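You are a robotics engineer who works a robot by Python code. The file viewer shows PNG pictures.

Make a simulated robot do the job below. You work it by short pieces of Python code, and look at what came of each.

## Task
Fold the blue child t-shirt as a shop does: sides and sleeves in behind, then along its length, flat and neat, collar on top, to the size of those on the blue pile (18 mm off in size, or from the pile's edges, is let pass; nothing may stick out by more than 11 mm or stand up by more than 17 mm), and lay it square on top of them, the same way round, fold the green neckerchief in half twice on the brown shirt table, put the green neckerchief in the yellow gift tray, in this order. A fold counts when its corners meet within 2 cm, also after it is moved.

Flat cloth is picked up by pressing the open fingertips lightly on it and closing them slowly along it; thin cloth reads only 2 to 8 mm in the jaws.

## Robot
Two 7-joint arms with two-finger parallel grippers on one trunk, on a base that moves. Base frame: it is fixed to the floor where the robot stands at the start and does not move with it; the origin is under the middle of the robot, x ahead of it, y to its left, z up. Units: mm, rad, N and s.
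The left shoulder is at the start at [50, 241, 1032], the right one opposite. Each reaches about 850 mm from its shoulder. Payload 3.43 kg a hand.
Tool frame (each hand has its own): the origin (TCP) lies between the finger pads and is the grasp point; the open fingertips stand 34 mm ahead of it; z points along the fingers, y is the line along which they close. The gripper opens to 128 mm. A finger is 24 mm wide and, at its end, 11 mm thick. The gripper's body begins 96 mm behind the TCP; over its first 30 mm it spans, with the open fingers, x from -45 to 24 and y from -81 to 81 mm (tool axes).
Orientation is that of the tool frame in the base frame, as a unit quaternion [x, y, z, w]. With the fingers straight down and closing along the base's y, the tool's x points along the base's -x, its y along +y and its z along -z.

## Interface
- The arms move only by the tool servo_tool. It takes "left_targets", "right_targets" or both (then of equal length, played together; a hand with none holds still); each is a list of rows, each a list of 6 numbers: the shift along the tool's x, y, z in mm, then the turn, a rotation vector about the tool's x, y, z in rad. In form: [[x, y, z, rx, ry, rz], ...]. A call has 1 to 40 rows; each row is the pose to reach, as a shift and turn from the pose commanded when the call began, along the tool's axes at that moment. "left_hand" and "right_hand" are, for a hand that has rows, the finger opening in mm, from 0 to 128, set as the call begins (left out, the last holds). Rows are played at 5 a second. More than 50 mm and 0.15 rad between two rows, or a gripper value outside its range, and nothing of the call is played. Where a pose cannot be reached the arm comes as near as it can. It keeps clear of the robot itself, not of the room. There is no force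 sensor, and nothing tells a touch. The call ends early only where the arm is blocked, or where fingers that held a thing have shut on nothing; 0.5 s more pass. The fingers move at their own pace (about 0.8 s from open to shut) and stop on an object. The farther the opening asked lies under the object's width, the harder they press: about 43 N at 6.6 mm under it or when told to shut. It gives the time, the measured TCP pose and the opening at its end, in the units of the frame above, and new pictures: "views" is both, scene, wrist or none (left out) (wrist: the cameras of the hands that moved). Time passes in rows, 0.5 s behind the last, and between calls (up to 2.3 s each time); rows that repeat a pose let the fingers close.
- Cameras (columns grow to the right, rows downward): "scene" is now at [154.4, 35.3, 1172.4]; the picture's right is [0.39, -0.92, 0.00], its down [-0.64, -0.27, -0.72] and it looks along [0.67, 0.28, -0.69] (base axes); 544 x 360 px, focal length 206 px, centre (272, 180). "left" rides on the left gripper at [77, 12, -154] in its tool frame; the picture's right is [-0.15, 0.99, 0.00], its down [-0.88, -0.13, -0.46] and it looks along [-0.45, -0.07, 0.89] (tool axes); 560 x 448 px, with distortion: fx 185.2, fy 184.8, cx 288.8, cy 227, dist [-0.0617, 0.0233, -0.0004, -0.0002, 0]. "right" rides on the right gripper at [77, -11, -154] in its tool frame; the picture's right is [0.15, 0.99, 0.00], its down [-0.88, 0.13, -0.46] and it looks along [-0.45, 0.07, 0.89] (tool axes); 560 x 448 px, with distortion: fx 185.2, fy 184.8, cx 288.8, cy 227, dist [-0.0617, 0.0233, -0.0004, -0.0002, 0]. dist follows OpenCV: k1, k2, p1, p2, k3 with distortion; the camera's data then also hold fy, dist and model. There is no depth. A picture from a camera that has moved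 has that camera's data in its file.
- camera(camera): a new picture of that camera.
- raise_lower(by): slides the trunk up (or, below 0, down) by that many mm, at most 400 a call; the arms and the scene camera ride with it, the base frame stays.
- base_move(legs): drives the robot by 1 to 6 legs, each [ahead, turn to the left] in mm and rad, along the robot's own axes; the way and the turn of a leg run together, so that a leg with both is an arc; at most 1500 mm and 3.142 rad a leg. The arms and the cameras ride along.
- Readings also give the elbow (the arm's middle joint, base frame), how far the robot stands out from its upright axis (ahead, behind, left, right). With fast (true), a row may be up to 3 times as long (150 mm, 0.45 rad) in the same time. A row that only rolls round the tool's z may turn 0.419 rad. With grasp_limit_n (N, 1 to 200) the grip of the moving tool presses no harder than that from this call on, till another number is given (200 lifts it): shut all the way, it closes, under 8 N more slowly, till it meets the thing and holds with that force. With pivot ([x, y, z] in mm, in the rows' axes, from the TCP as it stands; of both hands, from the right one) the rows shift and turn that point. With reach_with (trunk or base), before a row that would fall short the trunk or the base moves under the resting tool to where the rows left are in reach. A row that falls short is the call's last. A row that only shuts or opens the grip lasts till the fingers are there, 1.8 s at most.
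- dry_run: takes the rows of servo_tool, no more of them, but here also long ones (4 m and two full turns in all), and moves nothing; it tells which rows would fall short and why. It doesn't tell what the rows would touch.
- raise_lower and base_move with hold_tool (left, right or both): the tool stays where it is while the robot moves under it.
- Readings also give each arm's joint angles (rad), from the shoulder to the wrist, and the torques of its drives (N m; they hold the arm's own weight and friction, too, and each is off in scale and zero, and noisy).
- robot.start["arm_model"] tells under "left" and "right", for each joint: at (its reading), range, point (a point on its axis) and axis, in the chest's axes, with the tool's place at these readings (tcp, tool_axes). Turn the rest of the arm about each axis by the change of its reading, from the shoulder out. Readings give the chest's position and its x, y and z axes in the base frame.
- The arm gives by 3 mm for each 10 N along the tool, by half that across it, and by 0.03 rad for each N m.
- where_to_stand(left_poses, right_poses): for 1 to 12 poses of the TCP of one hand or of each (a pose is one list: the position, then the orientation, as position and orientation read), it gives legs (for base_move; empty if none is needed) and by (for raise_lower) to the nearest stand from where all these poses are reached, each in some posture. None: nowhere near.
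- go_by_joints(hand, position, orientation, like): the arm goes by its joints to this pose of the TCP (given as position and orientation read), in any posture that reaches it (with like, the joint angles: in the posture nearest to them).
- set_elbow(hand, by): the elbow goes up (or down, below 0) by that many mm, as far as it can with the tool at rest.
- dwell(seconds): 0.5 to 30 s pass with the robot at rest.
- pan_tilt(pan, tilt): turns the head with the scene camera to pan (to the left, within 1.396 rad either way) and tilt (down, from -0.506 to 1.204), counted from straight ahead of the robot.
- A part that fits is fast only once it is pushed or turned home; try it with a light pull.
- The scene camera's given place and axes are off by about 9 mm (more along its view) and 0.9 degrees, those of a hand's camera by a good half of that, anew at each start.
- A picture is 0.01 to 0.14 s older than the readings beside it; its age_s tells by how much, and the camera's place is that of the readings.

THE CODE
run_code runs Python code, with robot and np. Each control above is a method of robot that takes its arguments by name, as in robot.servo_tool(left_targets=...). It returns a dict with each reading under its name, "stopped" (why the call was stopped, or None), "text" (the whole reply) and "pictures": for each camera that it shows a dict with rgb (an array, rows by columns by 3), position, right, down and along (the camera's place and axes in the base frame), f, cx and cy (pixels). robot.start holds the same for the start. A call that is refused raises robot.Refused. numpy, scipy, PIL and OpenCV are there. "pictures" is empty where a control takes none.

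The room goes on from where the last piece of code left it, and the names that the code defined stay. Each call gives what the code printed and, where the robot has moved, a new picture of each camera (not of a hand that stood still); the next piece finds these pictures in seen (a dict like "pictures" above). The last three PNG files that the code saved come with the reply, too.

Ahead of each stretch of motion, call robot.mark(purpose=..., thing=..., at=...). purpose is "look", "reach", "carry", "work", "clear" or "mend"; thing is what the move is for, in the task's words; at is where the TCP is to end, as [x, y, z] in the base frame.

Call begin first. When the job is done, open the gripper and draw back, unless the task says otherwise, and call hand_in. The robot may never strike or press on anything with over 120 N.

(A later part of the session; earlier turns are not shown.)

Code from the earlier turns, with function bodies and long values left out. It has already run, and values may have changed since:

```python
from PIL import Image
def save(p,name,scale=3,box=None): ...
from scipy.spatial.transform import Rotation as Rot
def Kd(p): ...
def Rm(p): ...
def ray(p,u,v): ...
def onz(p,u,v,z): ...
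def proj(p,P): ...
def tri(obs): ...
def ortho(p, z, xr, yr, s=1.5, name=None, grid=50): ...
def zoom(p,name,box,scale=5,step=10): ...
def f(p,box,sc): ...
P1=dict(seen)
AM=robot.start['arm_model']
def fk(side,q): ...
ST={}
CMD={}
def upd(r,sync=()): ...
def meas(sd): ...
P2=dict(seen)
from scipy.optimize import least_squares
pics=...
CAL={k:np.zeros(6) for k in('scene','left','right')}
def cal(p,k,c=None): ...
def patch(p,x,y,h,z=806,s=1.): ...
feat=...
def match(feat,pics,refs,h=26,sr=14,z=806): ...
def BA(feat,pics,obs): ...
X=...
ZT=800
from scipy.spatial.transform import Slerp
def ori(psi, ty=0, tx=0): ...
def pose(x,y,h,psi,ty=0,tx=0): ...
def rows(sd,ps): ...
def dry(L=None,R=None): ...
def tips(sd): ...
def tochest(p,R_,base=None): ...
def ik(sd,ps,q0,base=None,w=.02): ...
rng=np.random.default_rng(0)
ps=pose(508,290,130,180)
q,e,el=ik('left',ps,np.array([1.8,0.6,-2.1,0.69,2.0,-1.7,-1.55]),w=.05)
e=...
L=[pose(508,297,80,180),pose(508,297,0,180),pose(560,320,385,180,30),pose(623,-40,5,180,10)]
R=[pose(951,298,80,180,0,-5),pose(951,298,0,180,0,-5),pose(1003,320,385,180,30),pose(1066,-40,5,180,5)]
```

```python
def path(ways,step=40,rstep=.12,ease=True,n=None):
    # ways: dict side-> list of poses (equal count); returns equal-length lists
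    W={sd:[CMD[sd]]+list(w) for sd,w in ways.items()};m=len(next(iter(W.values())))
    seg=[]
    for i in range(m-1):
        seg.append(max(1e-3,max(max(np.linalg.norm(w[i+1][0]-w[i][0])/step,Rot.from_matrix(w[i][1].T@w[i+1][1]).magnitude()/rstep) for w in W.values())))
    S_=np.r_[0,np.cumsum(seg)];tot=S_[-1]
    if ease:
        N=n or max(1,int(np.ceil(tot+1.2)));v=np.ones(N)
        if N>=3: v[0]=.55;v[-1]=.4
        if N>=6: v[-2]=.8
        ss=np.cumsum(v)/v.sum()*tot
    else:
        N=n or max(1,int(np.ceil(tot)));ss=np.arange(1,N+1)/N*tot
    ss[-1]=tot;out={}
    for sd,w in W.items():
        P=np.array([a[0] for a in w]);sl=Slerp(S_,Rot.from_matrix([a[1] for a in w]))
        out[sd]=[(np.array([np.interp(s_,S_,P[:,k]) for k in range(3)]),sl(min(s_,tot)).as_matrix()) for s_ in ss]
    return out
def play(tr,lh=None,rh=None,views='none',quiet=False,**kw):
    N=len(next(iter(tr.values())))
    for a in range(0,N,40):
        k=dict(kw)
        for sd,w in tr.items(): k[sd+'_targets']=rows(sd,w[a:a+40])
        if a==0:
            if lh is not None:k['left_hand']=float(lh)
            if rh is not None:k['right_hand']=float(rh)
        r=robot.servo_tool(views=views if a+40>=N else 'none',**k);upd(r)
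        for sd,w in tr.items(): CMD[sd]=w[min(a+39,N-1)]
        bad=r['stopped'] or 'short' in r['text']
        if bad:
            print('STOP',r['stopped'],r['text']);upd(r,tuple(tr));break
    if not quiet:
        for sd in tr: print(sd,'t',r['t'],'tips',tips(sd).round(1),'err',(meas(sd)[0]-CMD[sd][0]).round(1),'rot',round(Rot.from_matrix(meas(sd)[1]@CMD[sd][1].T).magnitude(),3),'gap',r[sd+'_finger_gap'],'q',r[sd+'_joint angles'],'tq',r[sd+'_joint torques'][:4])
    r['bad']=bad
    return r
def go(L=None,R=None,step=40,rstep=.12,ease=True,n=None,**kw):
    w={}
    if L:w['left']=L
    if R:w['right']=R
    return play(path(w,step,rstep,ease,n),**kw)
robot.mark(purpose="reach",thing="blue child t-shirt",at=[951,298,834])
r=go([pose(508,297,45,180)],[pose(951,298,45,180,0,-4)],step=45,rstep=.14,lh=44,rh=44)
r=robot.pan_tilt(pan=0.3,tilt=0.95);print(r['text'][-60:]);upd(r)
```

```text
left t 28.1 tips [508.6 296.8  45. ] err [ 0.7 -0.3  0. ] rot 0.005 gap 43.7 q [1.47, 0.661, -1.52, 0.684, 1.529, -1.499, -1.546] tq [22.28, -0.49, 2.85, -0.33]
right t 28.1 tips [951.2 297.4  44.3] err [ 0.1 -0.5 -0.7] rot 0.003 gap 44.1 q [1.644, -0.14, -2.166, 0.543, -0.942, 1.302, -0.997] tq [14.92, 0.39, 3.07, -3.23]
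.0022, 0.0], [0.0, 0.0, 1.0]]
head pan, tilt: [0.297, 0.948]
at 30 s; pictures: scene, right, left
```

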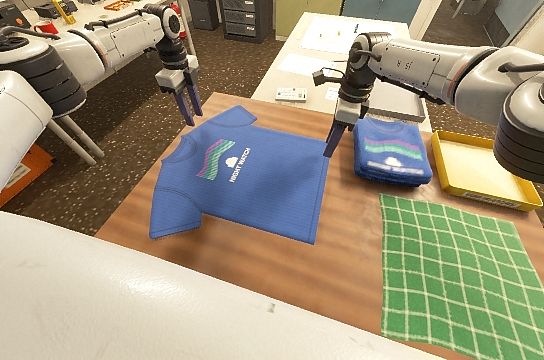

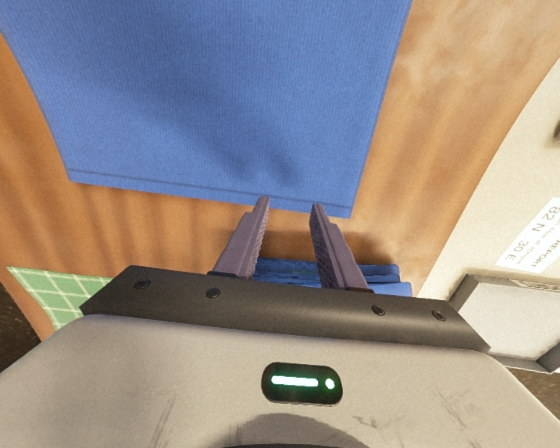

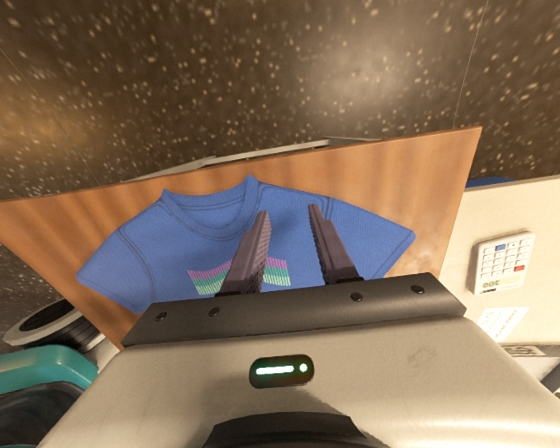

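```python
P3=dict(seen)
pics+=[('scene',P3['scene']),('left',P3['left']),('right',P3['right'])]
feat=[(a[0],float(x[0]),float(x[1])) for a,x in zip(feat,X)]
refs={'L':P1['left'],'R':P2['right'],'S':P3['scene']}
feat=[('S' if (a[0]=='L' and a[2]>250 and a[1]>500) else a[0],a[1],a[2]) for a in feat]
for it in range(2):
    obs=match(feat,pics,refs,z=801);X=BA(feat,pics,obs)
print(CAL);print(X[:16].round(1));print([sum(o[0]==i for o in obs) for i in range(len(pics))])
a=ortho(cal(P3['left'],'left'),801,(440,640),(100,500),3,grid=25);b=ortho(cal(P3['right'],'right'),801,(850,1050),(0,400),3,grid=25)
Image.fromarray(np.vstack([b,a])).save('a.png')
ortho(cal(P3['scene'],'scene'),801,(420,1520),(-150,560),1.2,'b.png')
save(P3['left'],'c.png',5,(130,140,440,320))
```

```text
z 799.152724932369 3.4687796769496475 rms px 0.1296869743393591 201
z 799.5740430105709 3.4759897743542214 rms px 0.13090412834795898 200
{'scene': array([ 0.0002, -0.0084,  0.0079, -0.7864,  3.057 , -1.9974]), 'left': array([-0.0029, -0.0047, -0.0023, -0.3544, -2.8255, -3.4074]), 'right': array([ 0.008 ,  0.008 ,  0.0012, -0.4694,  0.1761,  5.7777])}
[[ 455.8 -137.3  797. ]
 [ 449.8  541.3  799.6]
 [ 589.9  -79.6  801.8]
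 [ 582.6  482.   799.1]
 [ 690.1  -20.2  800.8]
 [ 683.   421.4  800.2]
 [ 471.4  141.6  798.6]
 [ 471.2  259.   797.3]
 [ 968.1   22.   800.6]
 [ 967.8  382.2  799.6]
 [ 676.4  200.5  800.8]
 [ 633.3  120.8  800.9]
 [ 632.   282.1  800.6]
 [ 711.7  137.1  800.8]
 [ 710.3  263.6  800.8]
 [1519.4 -132.2  799.4]]
[15, 10, 5, 25, 27, 15, 23, 24, 26, 23, 6, 1]
at 30 s; pictures: a.png, b.png, c.png
```

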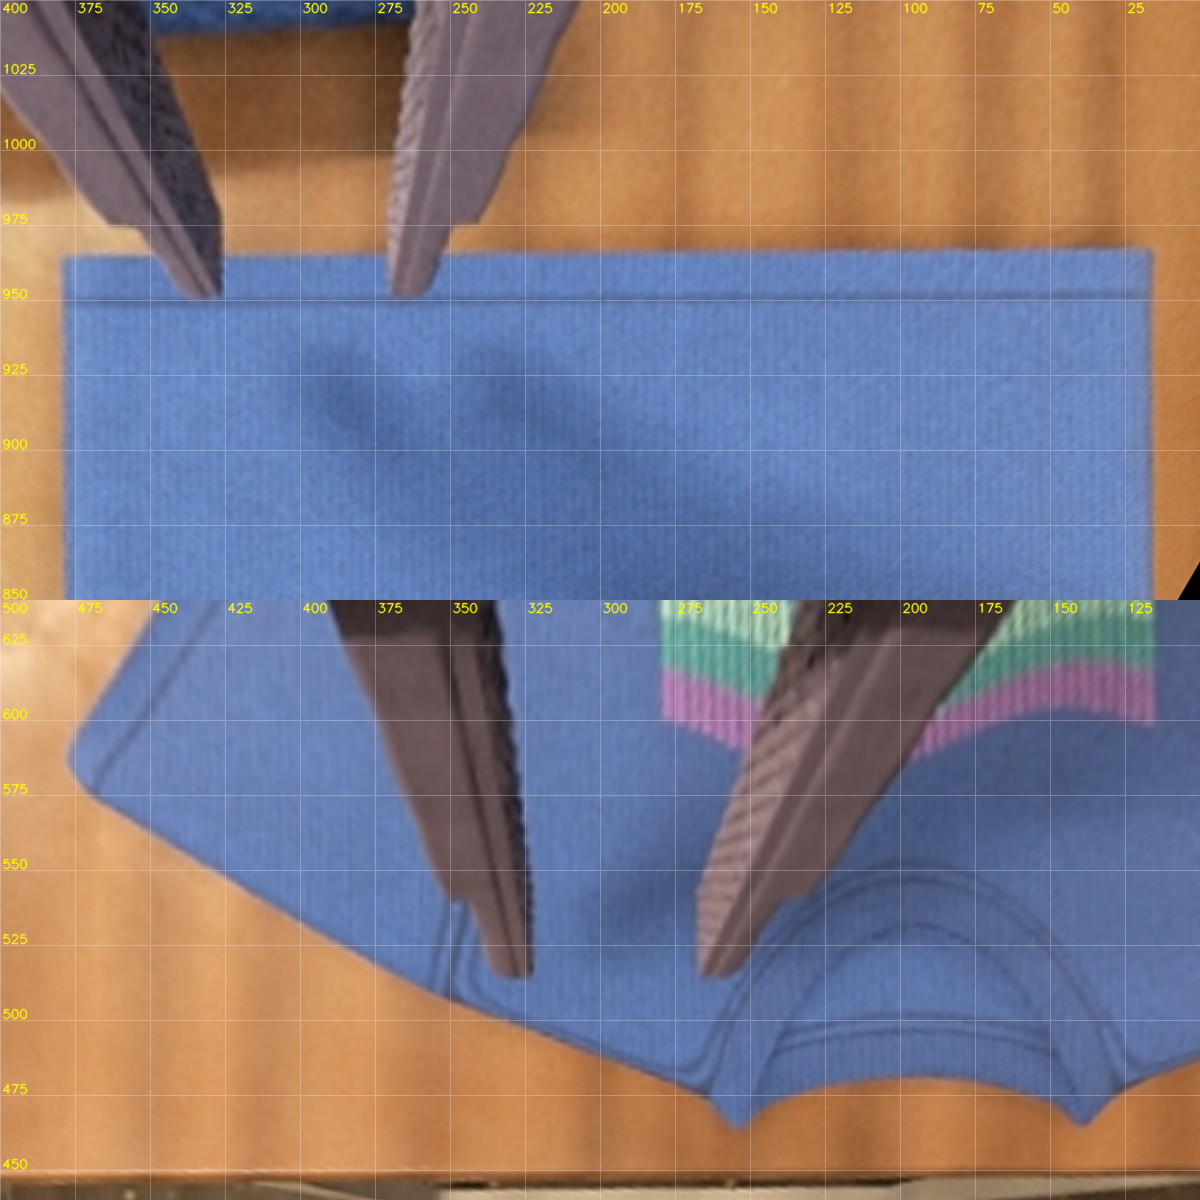

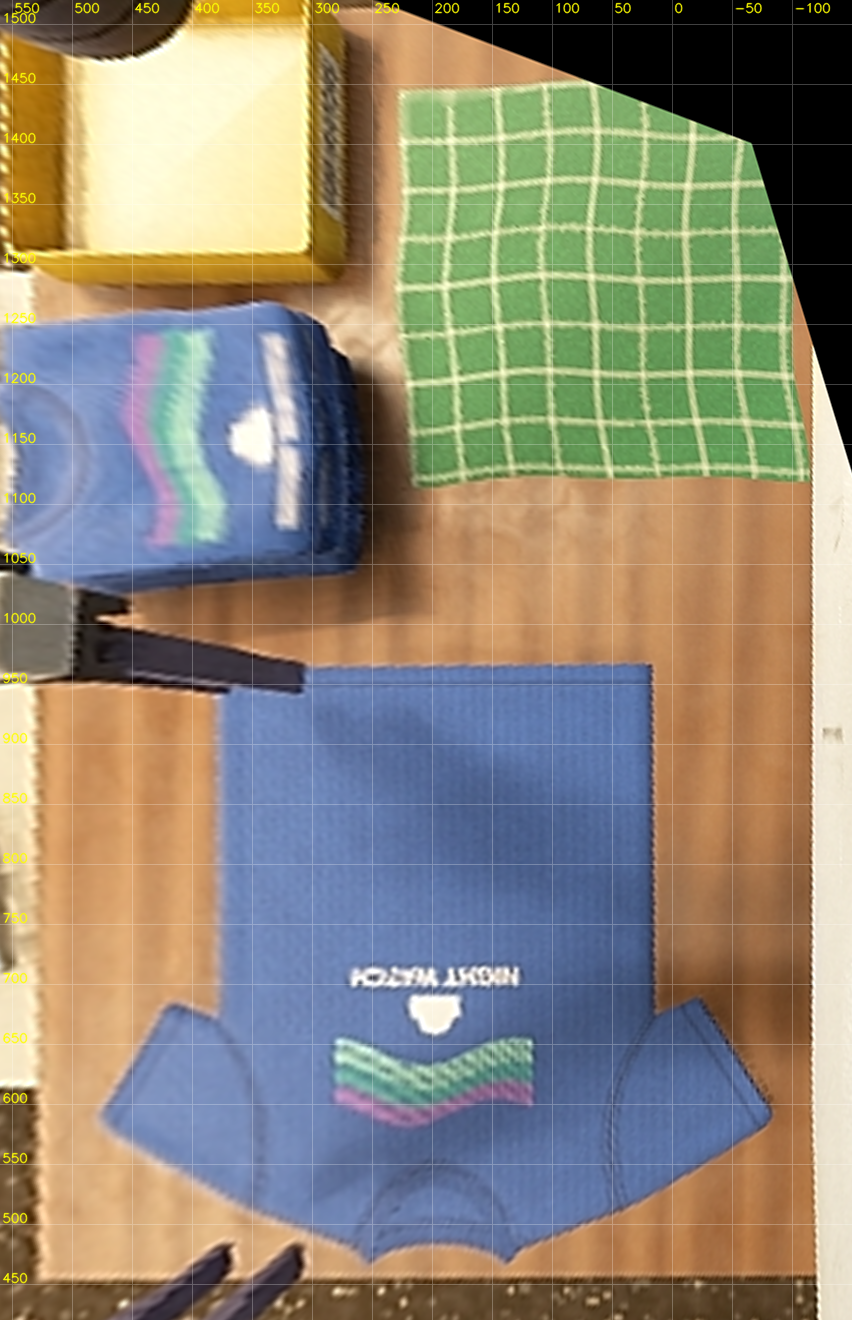

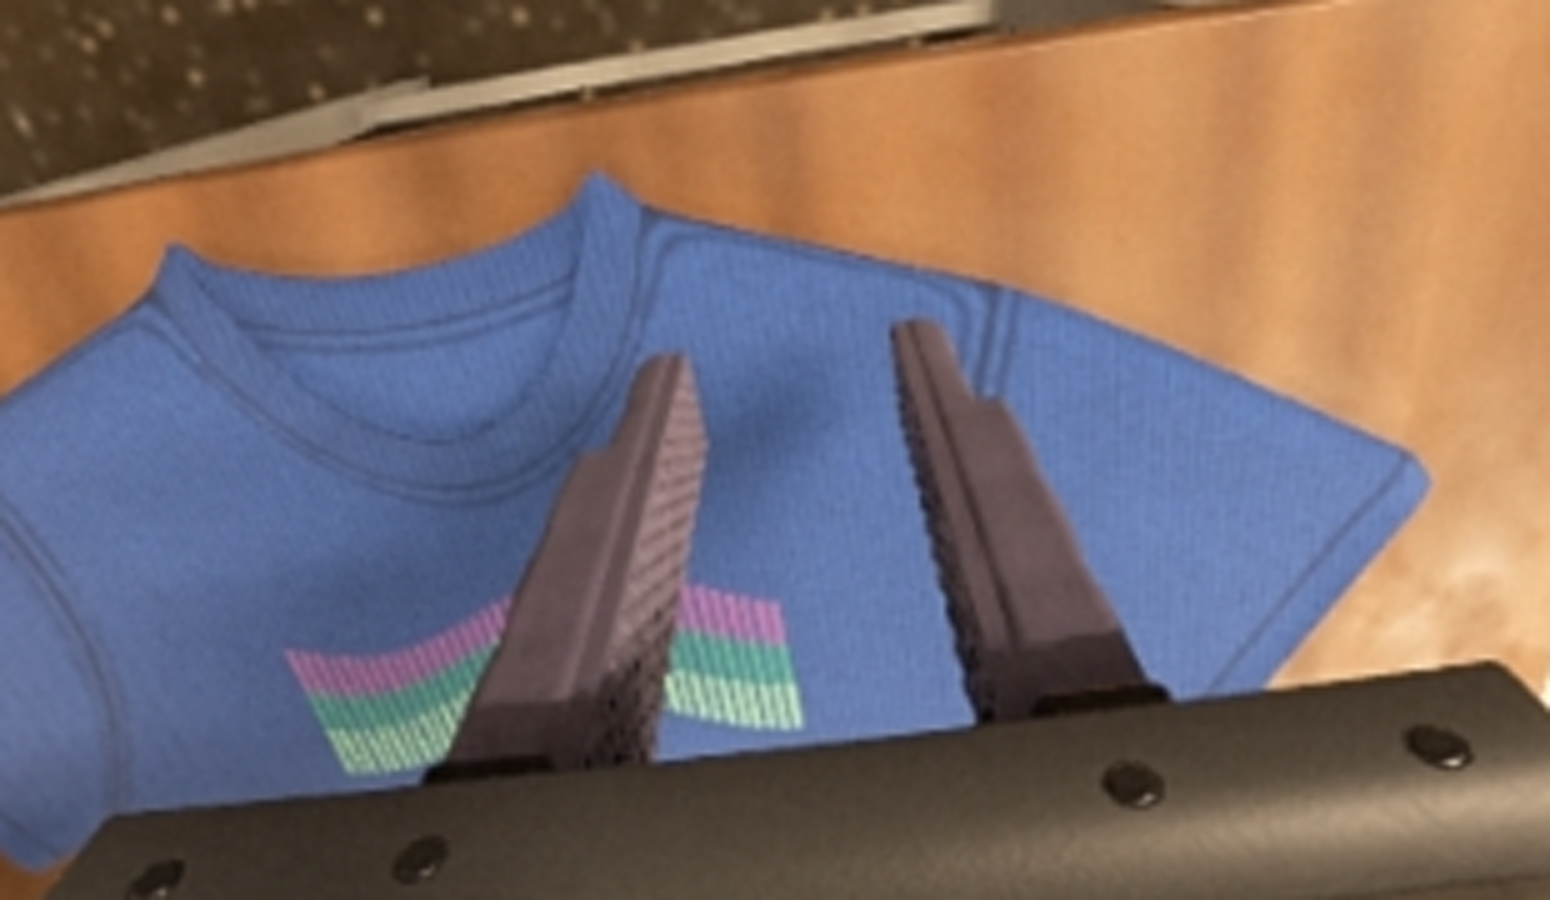

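```python
robot.mark(purpose="reach",thing="blue child t-shirt",at=[950,294.5,833])
r=go([pose(510,294.5,0,180)],[pose(950,294.5,0,180,0,-3)],step=14,views='wrist')
save(r['pictures']['left'],'a.png',6,(220,160,360,280));save(r['pictures']['right'],'b.png',6,(220,160,360,280))
```

```text
left t 31.0 tips [510.1 294.1   2.1] err [ 0.2 -0.3  2.1] rot 0.005 gap 43.7 q [1.389, 0.632, -1.506, 0.635, 1.515, -1.431, -1.564] tq [19.14, 0.4, 2.23, 0.05]
right t 31.0 tips [950.3 294.6   2.7] err [0.2 0.  2.7] rot 0.005 gap 44.1 q [1.557, -0.175, -2.187, 0.485, -0.977, 1.257, -1.004] tq [12.48, 0.4, 2.18, -1.94]
at 31 s; pictures: scene, right, left, a.png, b.png
```

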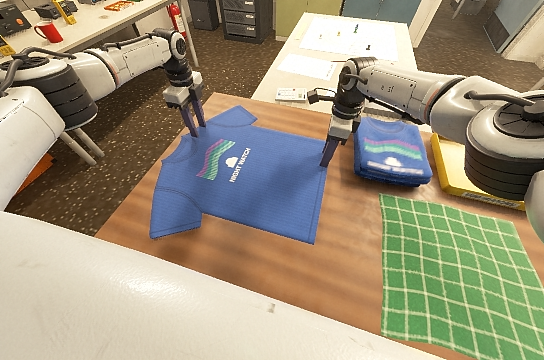

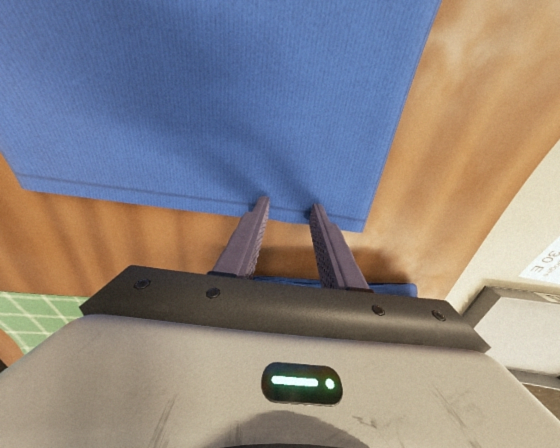

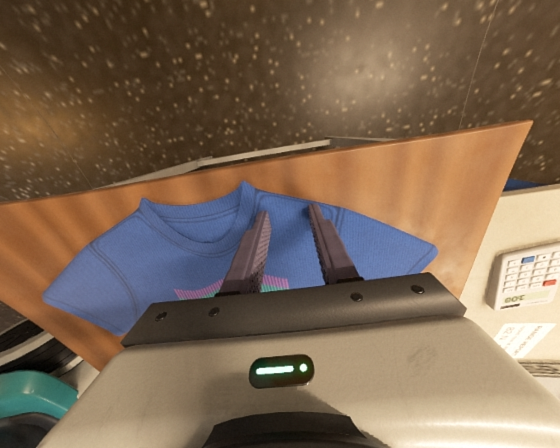

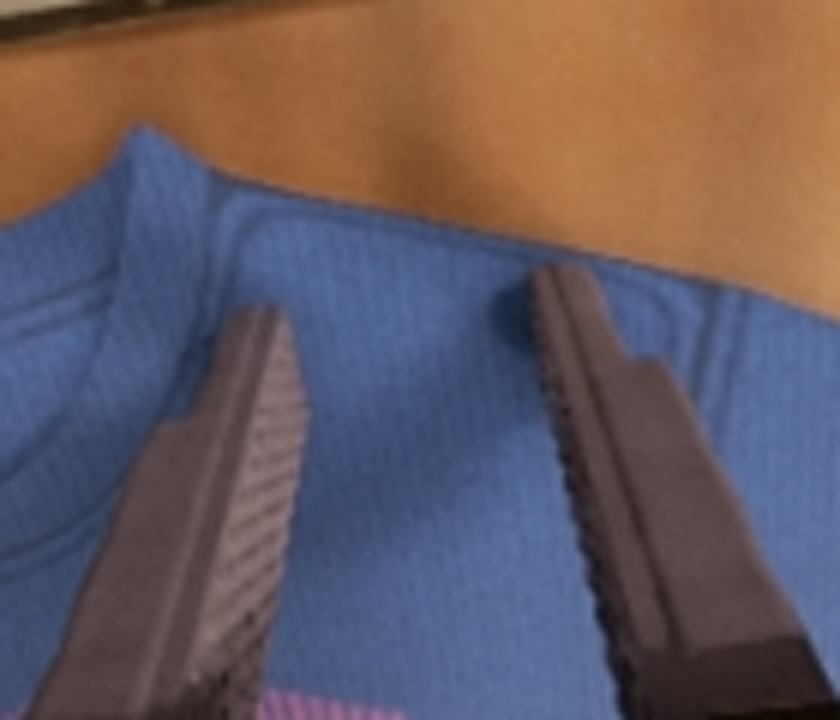

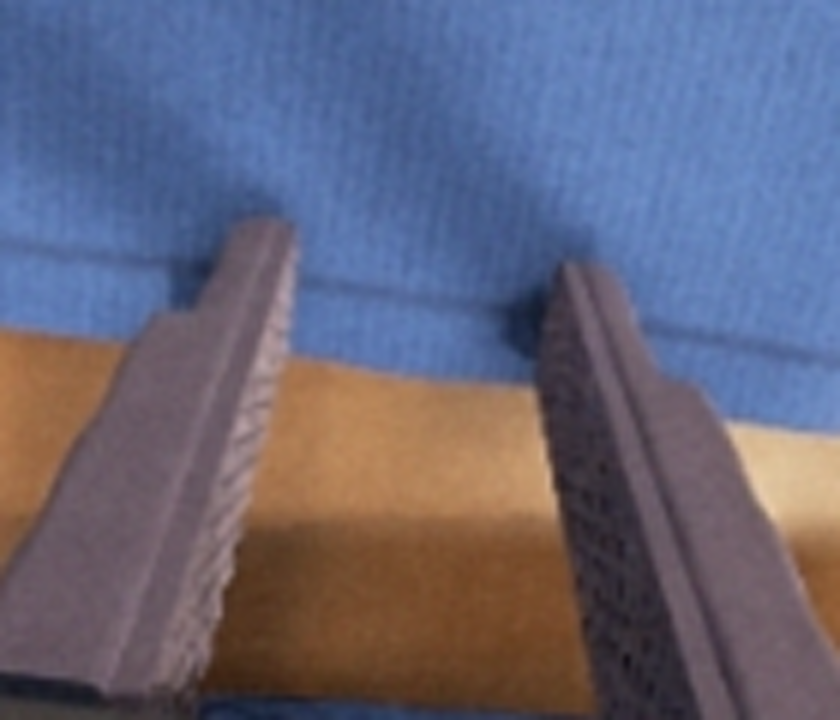

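```python
robot.mark(purpose="work",thing="blue child t-shirt",at=[950,294.5,834])
r=play({'left':[CMD['left']],'right':[CMD['right']]},lh=0,rh=0,grasp_limit_n=7.5,views='wrist')
print(r['text'][-200:])
save(r['pictures']['left'],'a.png',6,(220,160,360,280));save(r['pictures']['right'],'b.png',6,(220,160,360,280))
```

```text
left t 34.3 tips [510.9 294.2   2.3] err [ 0.8 -0.2  2.3] rot 0.004 gap 4.3 q [1.388, 0.63, -1.501, 0.627, 1.517, -1.435, -1.573] tq [19.4, 0.33, 2.14, -0.36]
right t 34.3 tips [950.7 295.2   2.7] err [0.5 0.8 2.7] rot 0.006 gap 4.3 q [1.546, -0.188, -2.183, 0.447, -0.976, 1.276, -1.023] tq [12.28, 0.16, 1.79, -2.62]
565]
stands out: [670.0, 280.0, 530.0, 300.0]
chest position: [937.4, -310.8, 1161.4]
chest axes: [[0.0023, 1.0, 0.0009], [-1.0, 0.0023, 0.0003], [0.0003, -0.0009, 1.0]]
head pan, tilt: [0.298, 0.948]
at 34 s; pictures: scene, right, left, a.png, b.png
```

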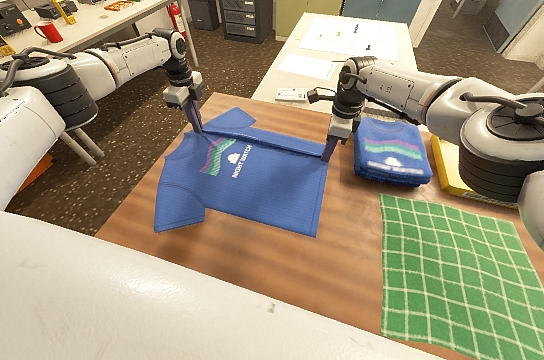

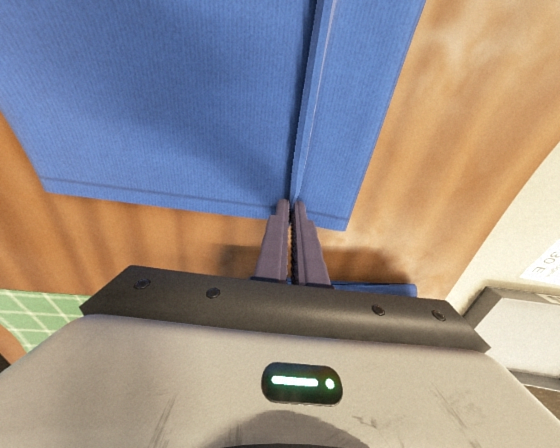

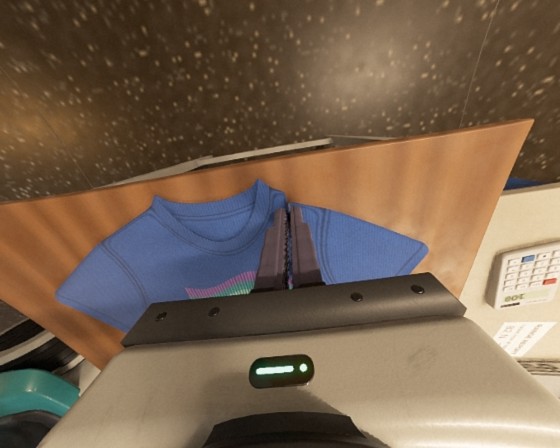

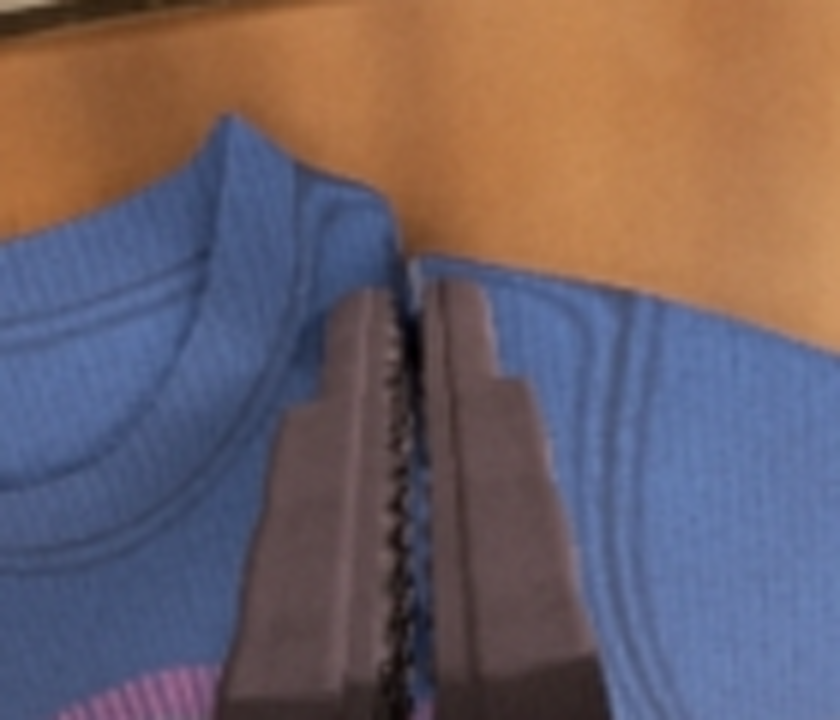

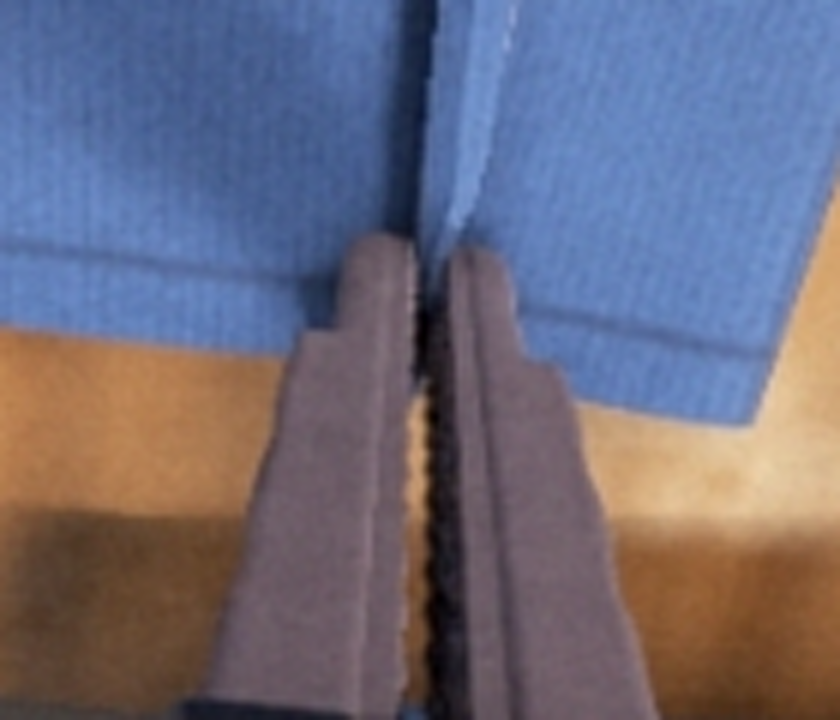

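```python
def op1(yf,sh,tl,tr_):
    L=[pose(510,294.5,320,180,20),pose(510+sh,yf+365,385,180,32),pose(510+sh,yf+180,180,180,20),pose(510+sh,yf,5,180,tl)]
    R=[pose(950,294.5,320,180,20),pose(950+sh,yf+365,385,180,32),pose(950+sh,yf+180,180,180,20),pose(950+sh,yf,5,180,tr_)]
    return L,R
for a in [(-40,100,0,0),(-20,100,0,8),(-10,100,8,8),(0,100,10,10),(10,100,15,15)]:
    print(a);dry(*op1(*a))
```

```text
(-40, 100, 0, 0)
every row is in reach
(-20, 100, 0, 8)
every row is in reach
(-10, 100, 8, 8)
every row is in reach
(0, 100, 10, 10)
every row is in reach
(10, 100, 15, 15)
every row is in reach
at 34 s; pictures: scene
```

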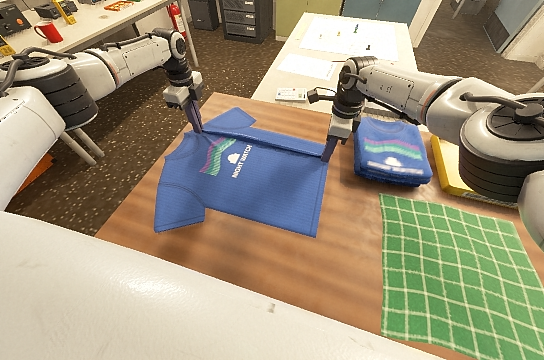

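```python
robot.mark(purpose="work",thing="blue child t-shirt",at=[1055,325,1215])
L=[pose(510,294.5,25,180),pose(510,305,315,180,24),pose(545,325,375,180,30),pose(614,345,388,180,32)]
R=[pose(951,294.5,25,180,0,-3),pose(951,305,315,180,24),pose(986,325,375,180,30),pose(1056,345,388,180,32)]
r=go(L,R,step=28,grasp_limit_n=30)
```

```text
left t 38.4 tips [614.8 345.8 387.8] err [ 0.6  0.9 -0.1] rot 0.008 gap 3.1 q [1.972, 0.707, -1.377, 1.136, 1.429, -1.606, -1.155] tq [19.05, -1.76, 3.85, -0.39]
right t 38.4 tips [1056.2  345.   387.5] err [ 0.2  0.1 -0.4] rot 0.004 gap 3.5 q [2.337, 0.237, -2.089, 1.086, -1.154, 1.271, -0.845] tq [12.6, 0.83, 5.17, -4.76]
at 39 s; pictures: scene, right, left
```

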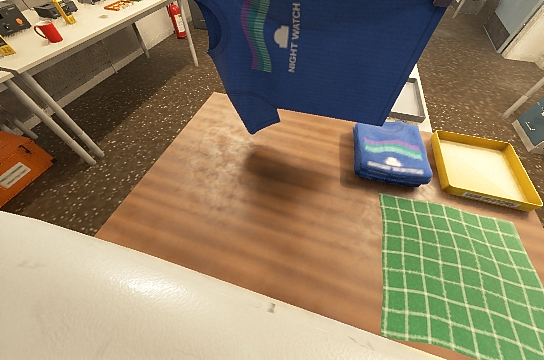

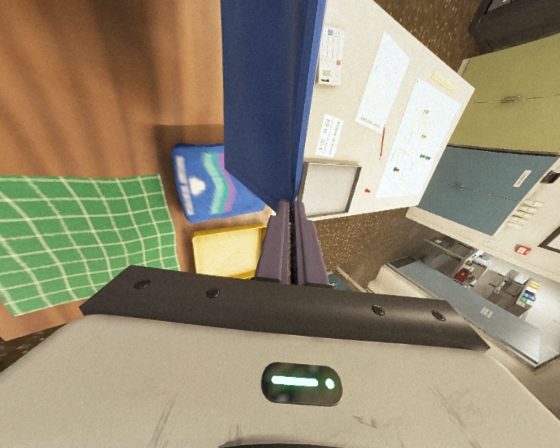

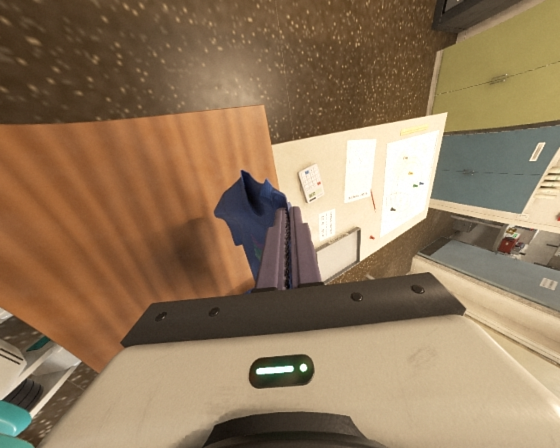

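```python
robot.mark(purpose="work",thing="blue child t-shirt",at=[1056,-35,841])
L=[pose(615,335,360,180,30),pose(617,290,322,180,27),pose(614,232,262,180,22),pose(614,100,132,180,14),pose(614,-10,25,180,3),pose(614,-35,8,180,0)]
R=[pose(1054,285,362,180,28),pose(1053,230,322,180,25),pose(1056,226,262,180,22),pose(1056,100,132,180,14),pose(1056,-10,25,180,6),pose(1056,-35,8,180,4)]
dry(L,R)
```

```text
every row is in reach
at 39 s; pictures: scene
```

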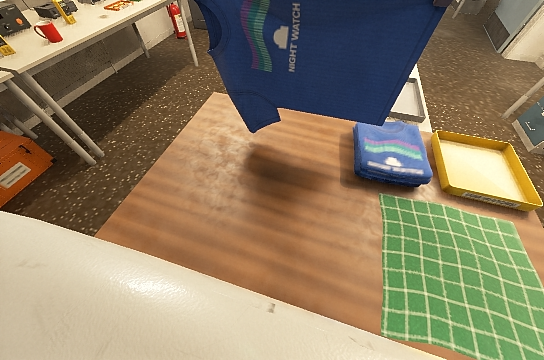

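```python
r=go(L,R,step=22)
```

```text
left t 45.6 tips [613.8 -35.4   9.7] err [-0.2 -0.1  1.7] rot 0.008 gap 3.1 q [1.318, 1.501, -1.672, 2.416, 1.295, -1.356, -0.625] tq [5.95, 0.56, 2.59, 0.54]
right t 45.6 tips [1056.6  -35.2    8.7] err [ 0.7 -0.2  0.7] rot 0.004 gap 3.5 q [1.934, 0.421, -2.279, 2.417, -1.847, 0.986, 0.408] tq [7.94, -0.22, 4.58, 0.91]
at 46 s; pictures: scene, right, left
```

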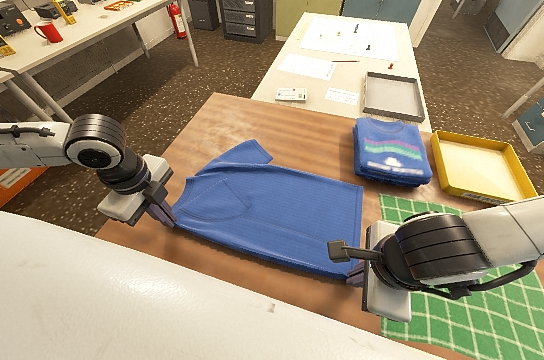

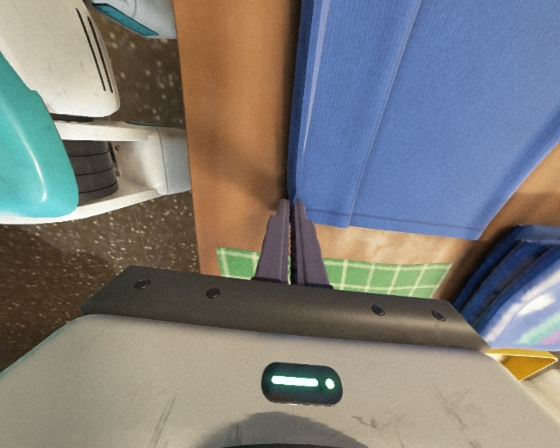

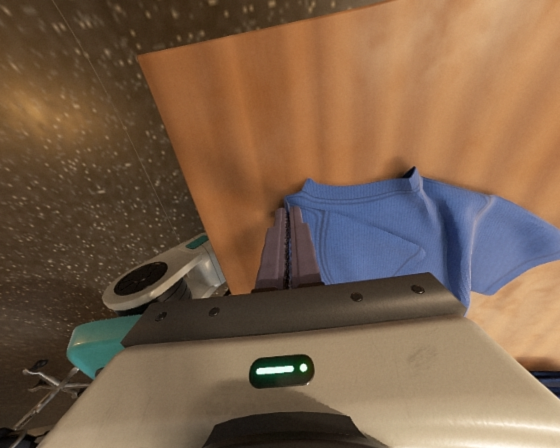

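```python
P4=dict(seen)
ortho(cal(P4['scene'],'scene'),803,(520,1140),(-120,400),2,'a.png')
save(P4['scene'],'b.png',6,(140,120,390,300))
save(P4['left'],'c.png',5,(260,140,560,330))
```

```text
at 46 s; pictures: a.png, b.png, c.png
```

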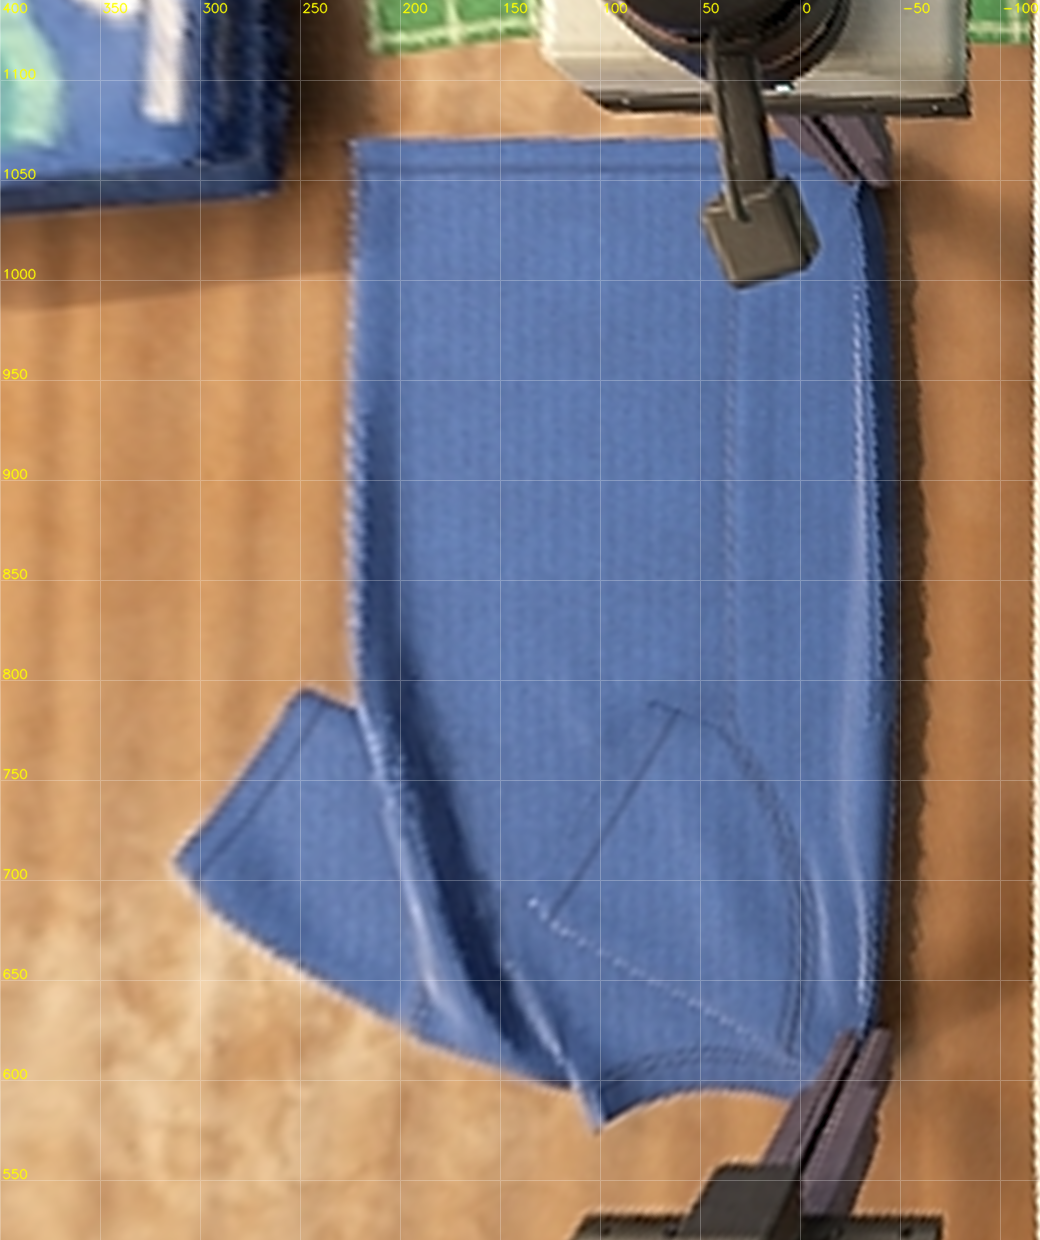

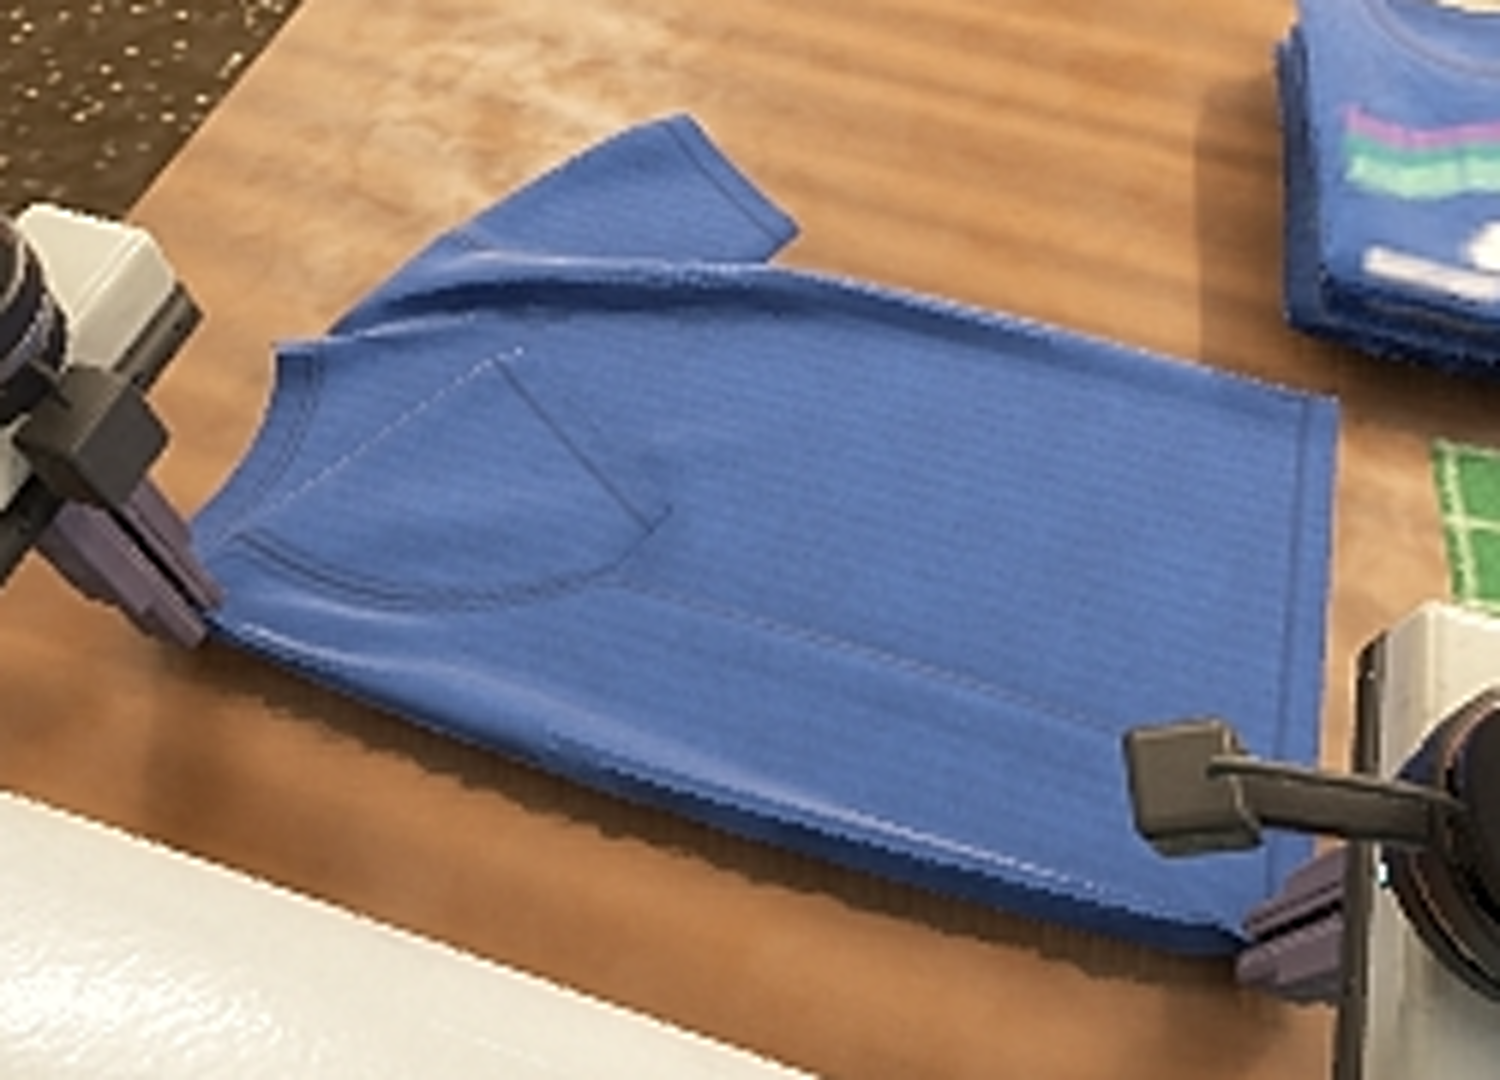

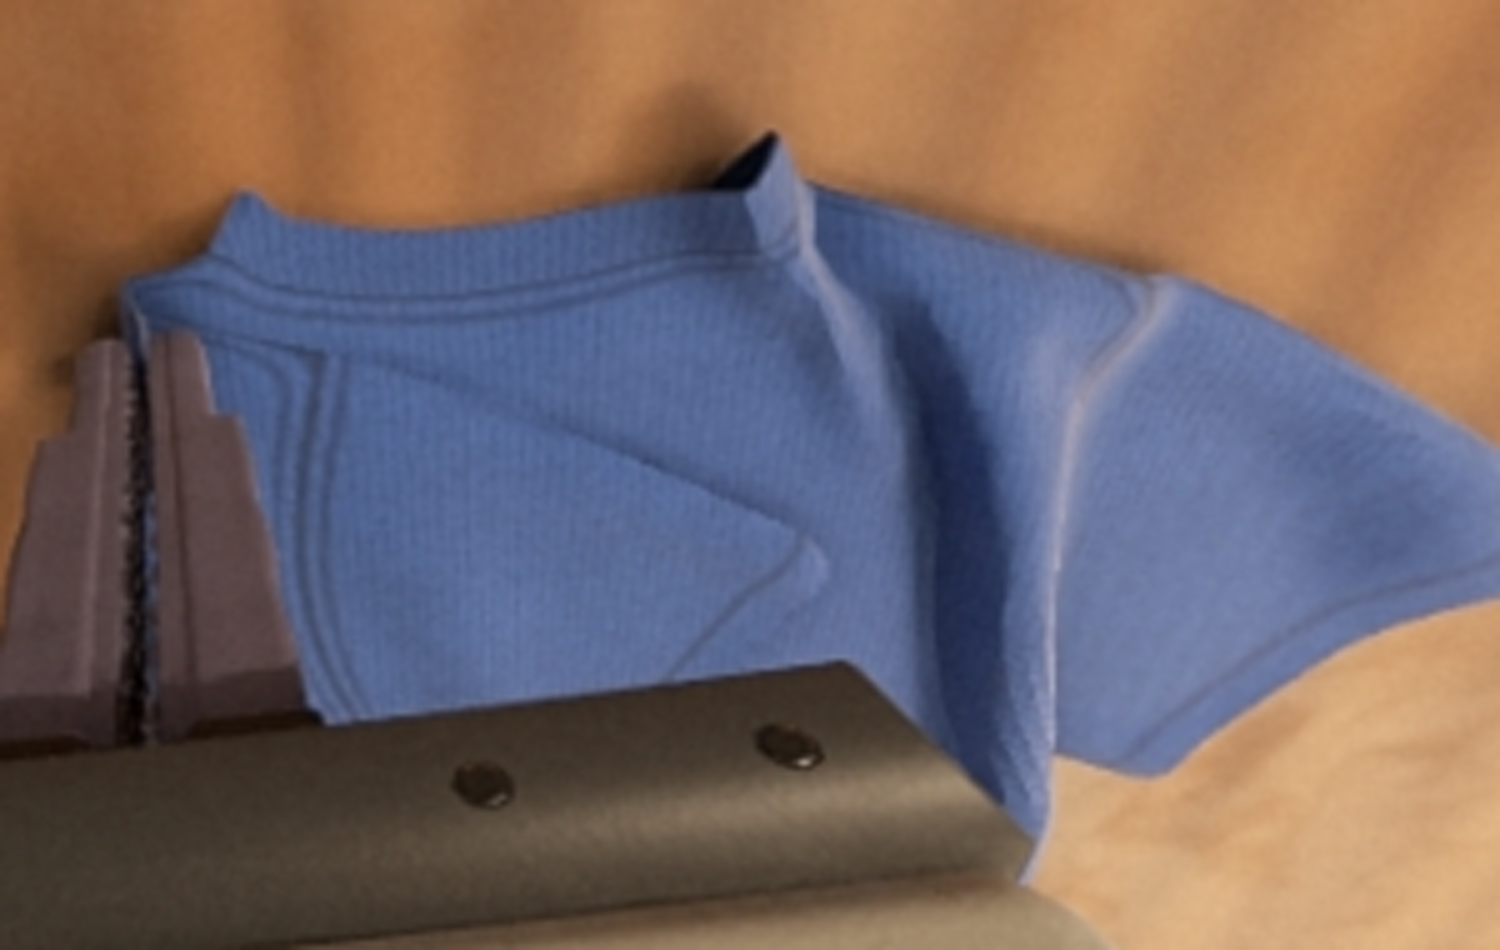

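```python
L=[pose(614,-46,12,180,-3),pose(614,-58,16,180,-6),pose(620,-55,60,180,-8)]
R=[pose(1056,-46,12,180,0),pose(1056,-58,16,180,-3),pose(1056,-55,60,180,-5)]
dry(L,R);print(ST['chest position'])
robot.mark(purpose="clear",thing="blue child t-shirt",at=[1056,-55,894])
tr=path({'left':L[:2],'right':R[:2]},n=4,ease=False)
tr['left']+=[pose(616,-58,36,180,-7),L[2]];tr['right']+=[pose(1056,-58,36,180,-4),R[2]]
r=play(tr,lh=30,rh=30)
```

```text
every row is in reach
[937.1, -310.1, 1162.6]
left t 47.3 tips [619.4 -55.5  62. ] err [-0.5 -0.4  2. ] rot 0.003 gap 30.4 q [1.417, 1.471, -1.548, 2.41, 1.578, -1.581, -0.63] tq [6.69, -0.23, 3.18, -0.06]
right t 47.3 tips [1056.2  -55.    60.4] err [0.3 0.1 0.4] rot 0.004 gap 30.4 q [2.049, 0.511, -2.162, 2.388, -1.41, 1.03, 0.106] tq [8.39, -0.39, 5.65, -0.79]
at 47 s; pictures: scene, right, left
```

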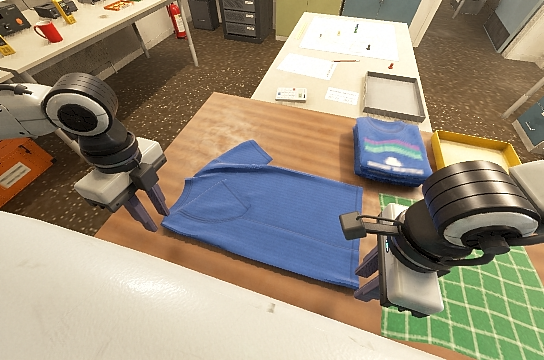

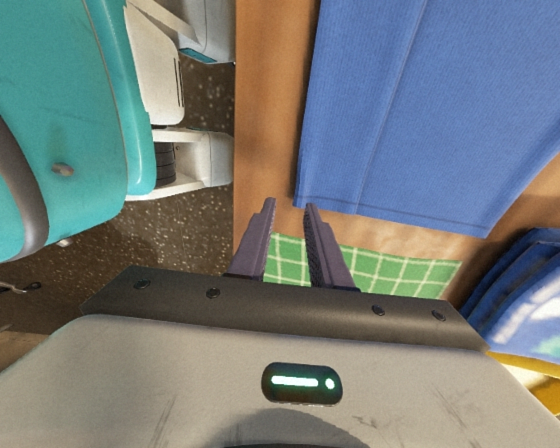

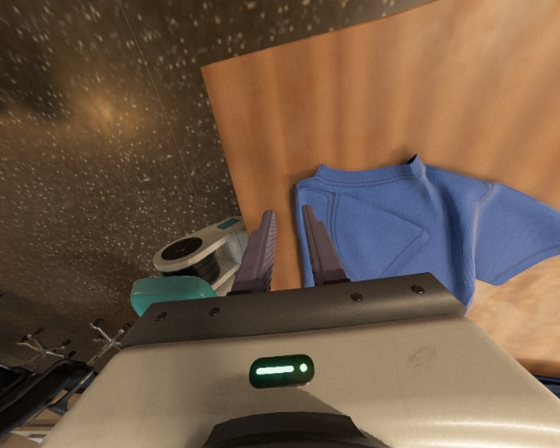

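```python
P5=dict(seen)
ortho(cal(P5['scene'],'scene'),803,(520,1140),(-120,400),2,'a.png')
a=ortho(cal(P5['left'],'left'),803,(540,840),(-100,340),2.5,grid=25);b=ortho(cal(P5['right'],'right'),803,(840,1120),(-100,340),2.5,grid=25)
Image.fromarray(np.vstack([b,a])).save('b.png')
save(P5['scene'],'c.png',6,(140,120,390,300))
```

```text
at 47 s; pictures: a.png, b.png, c.png
```

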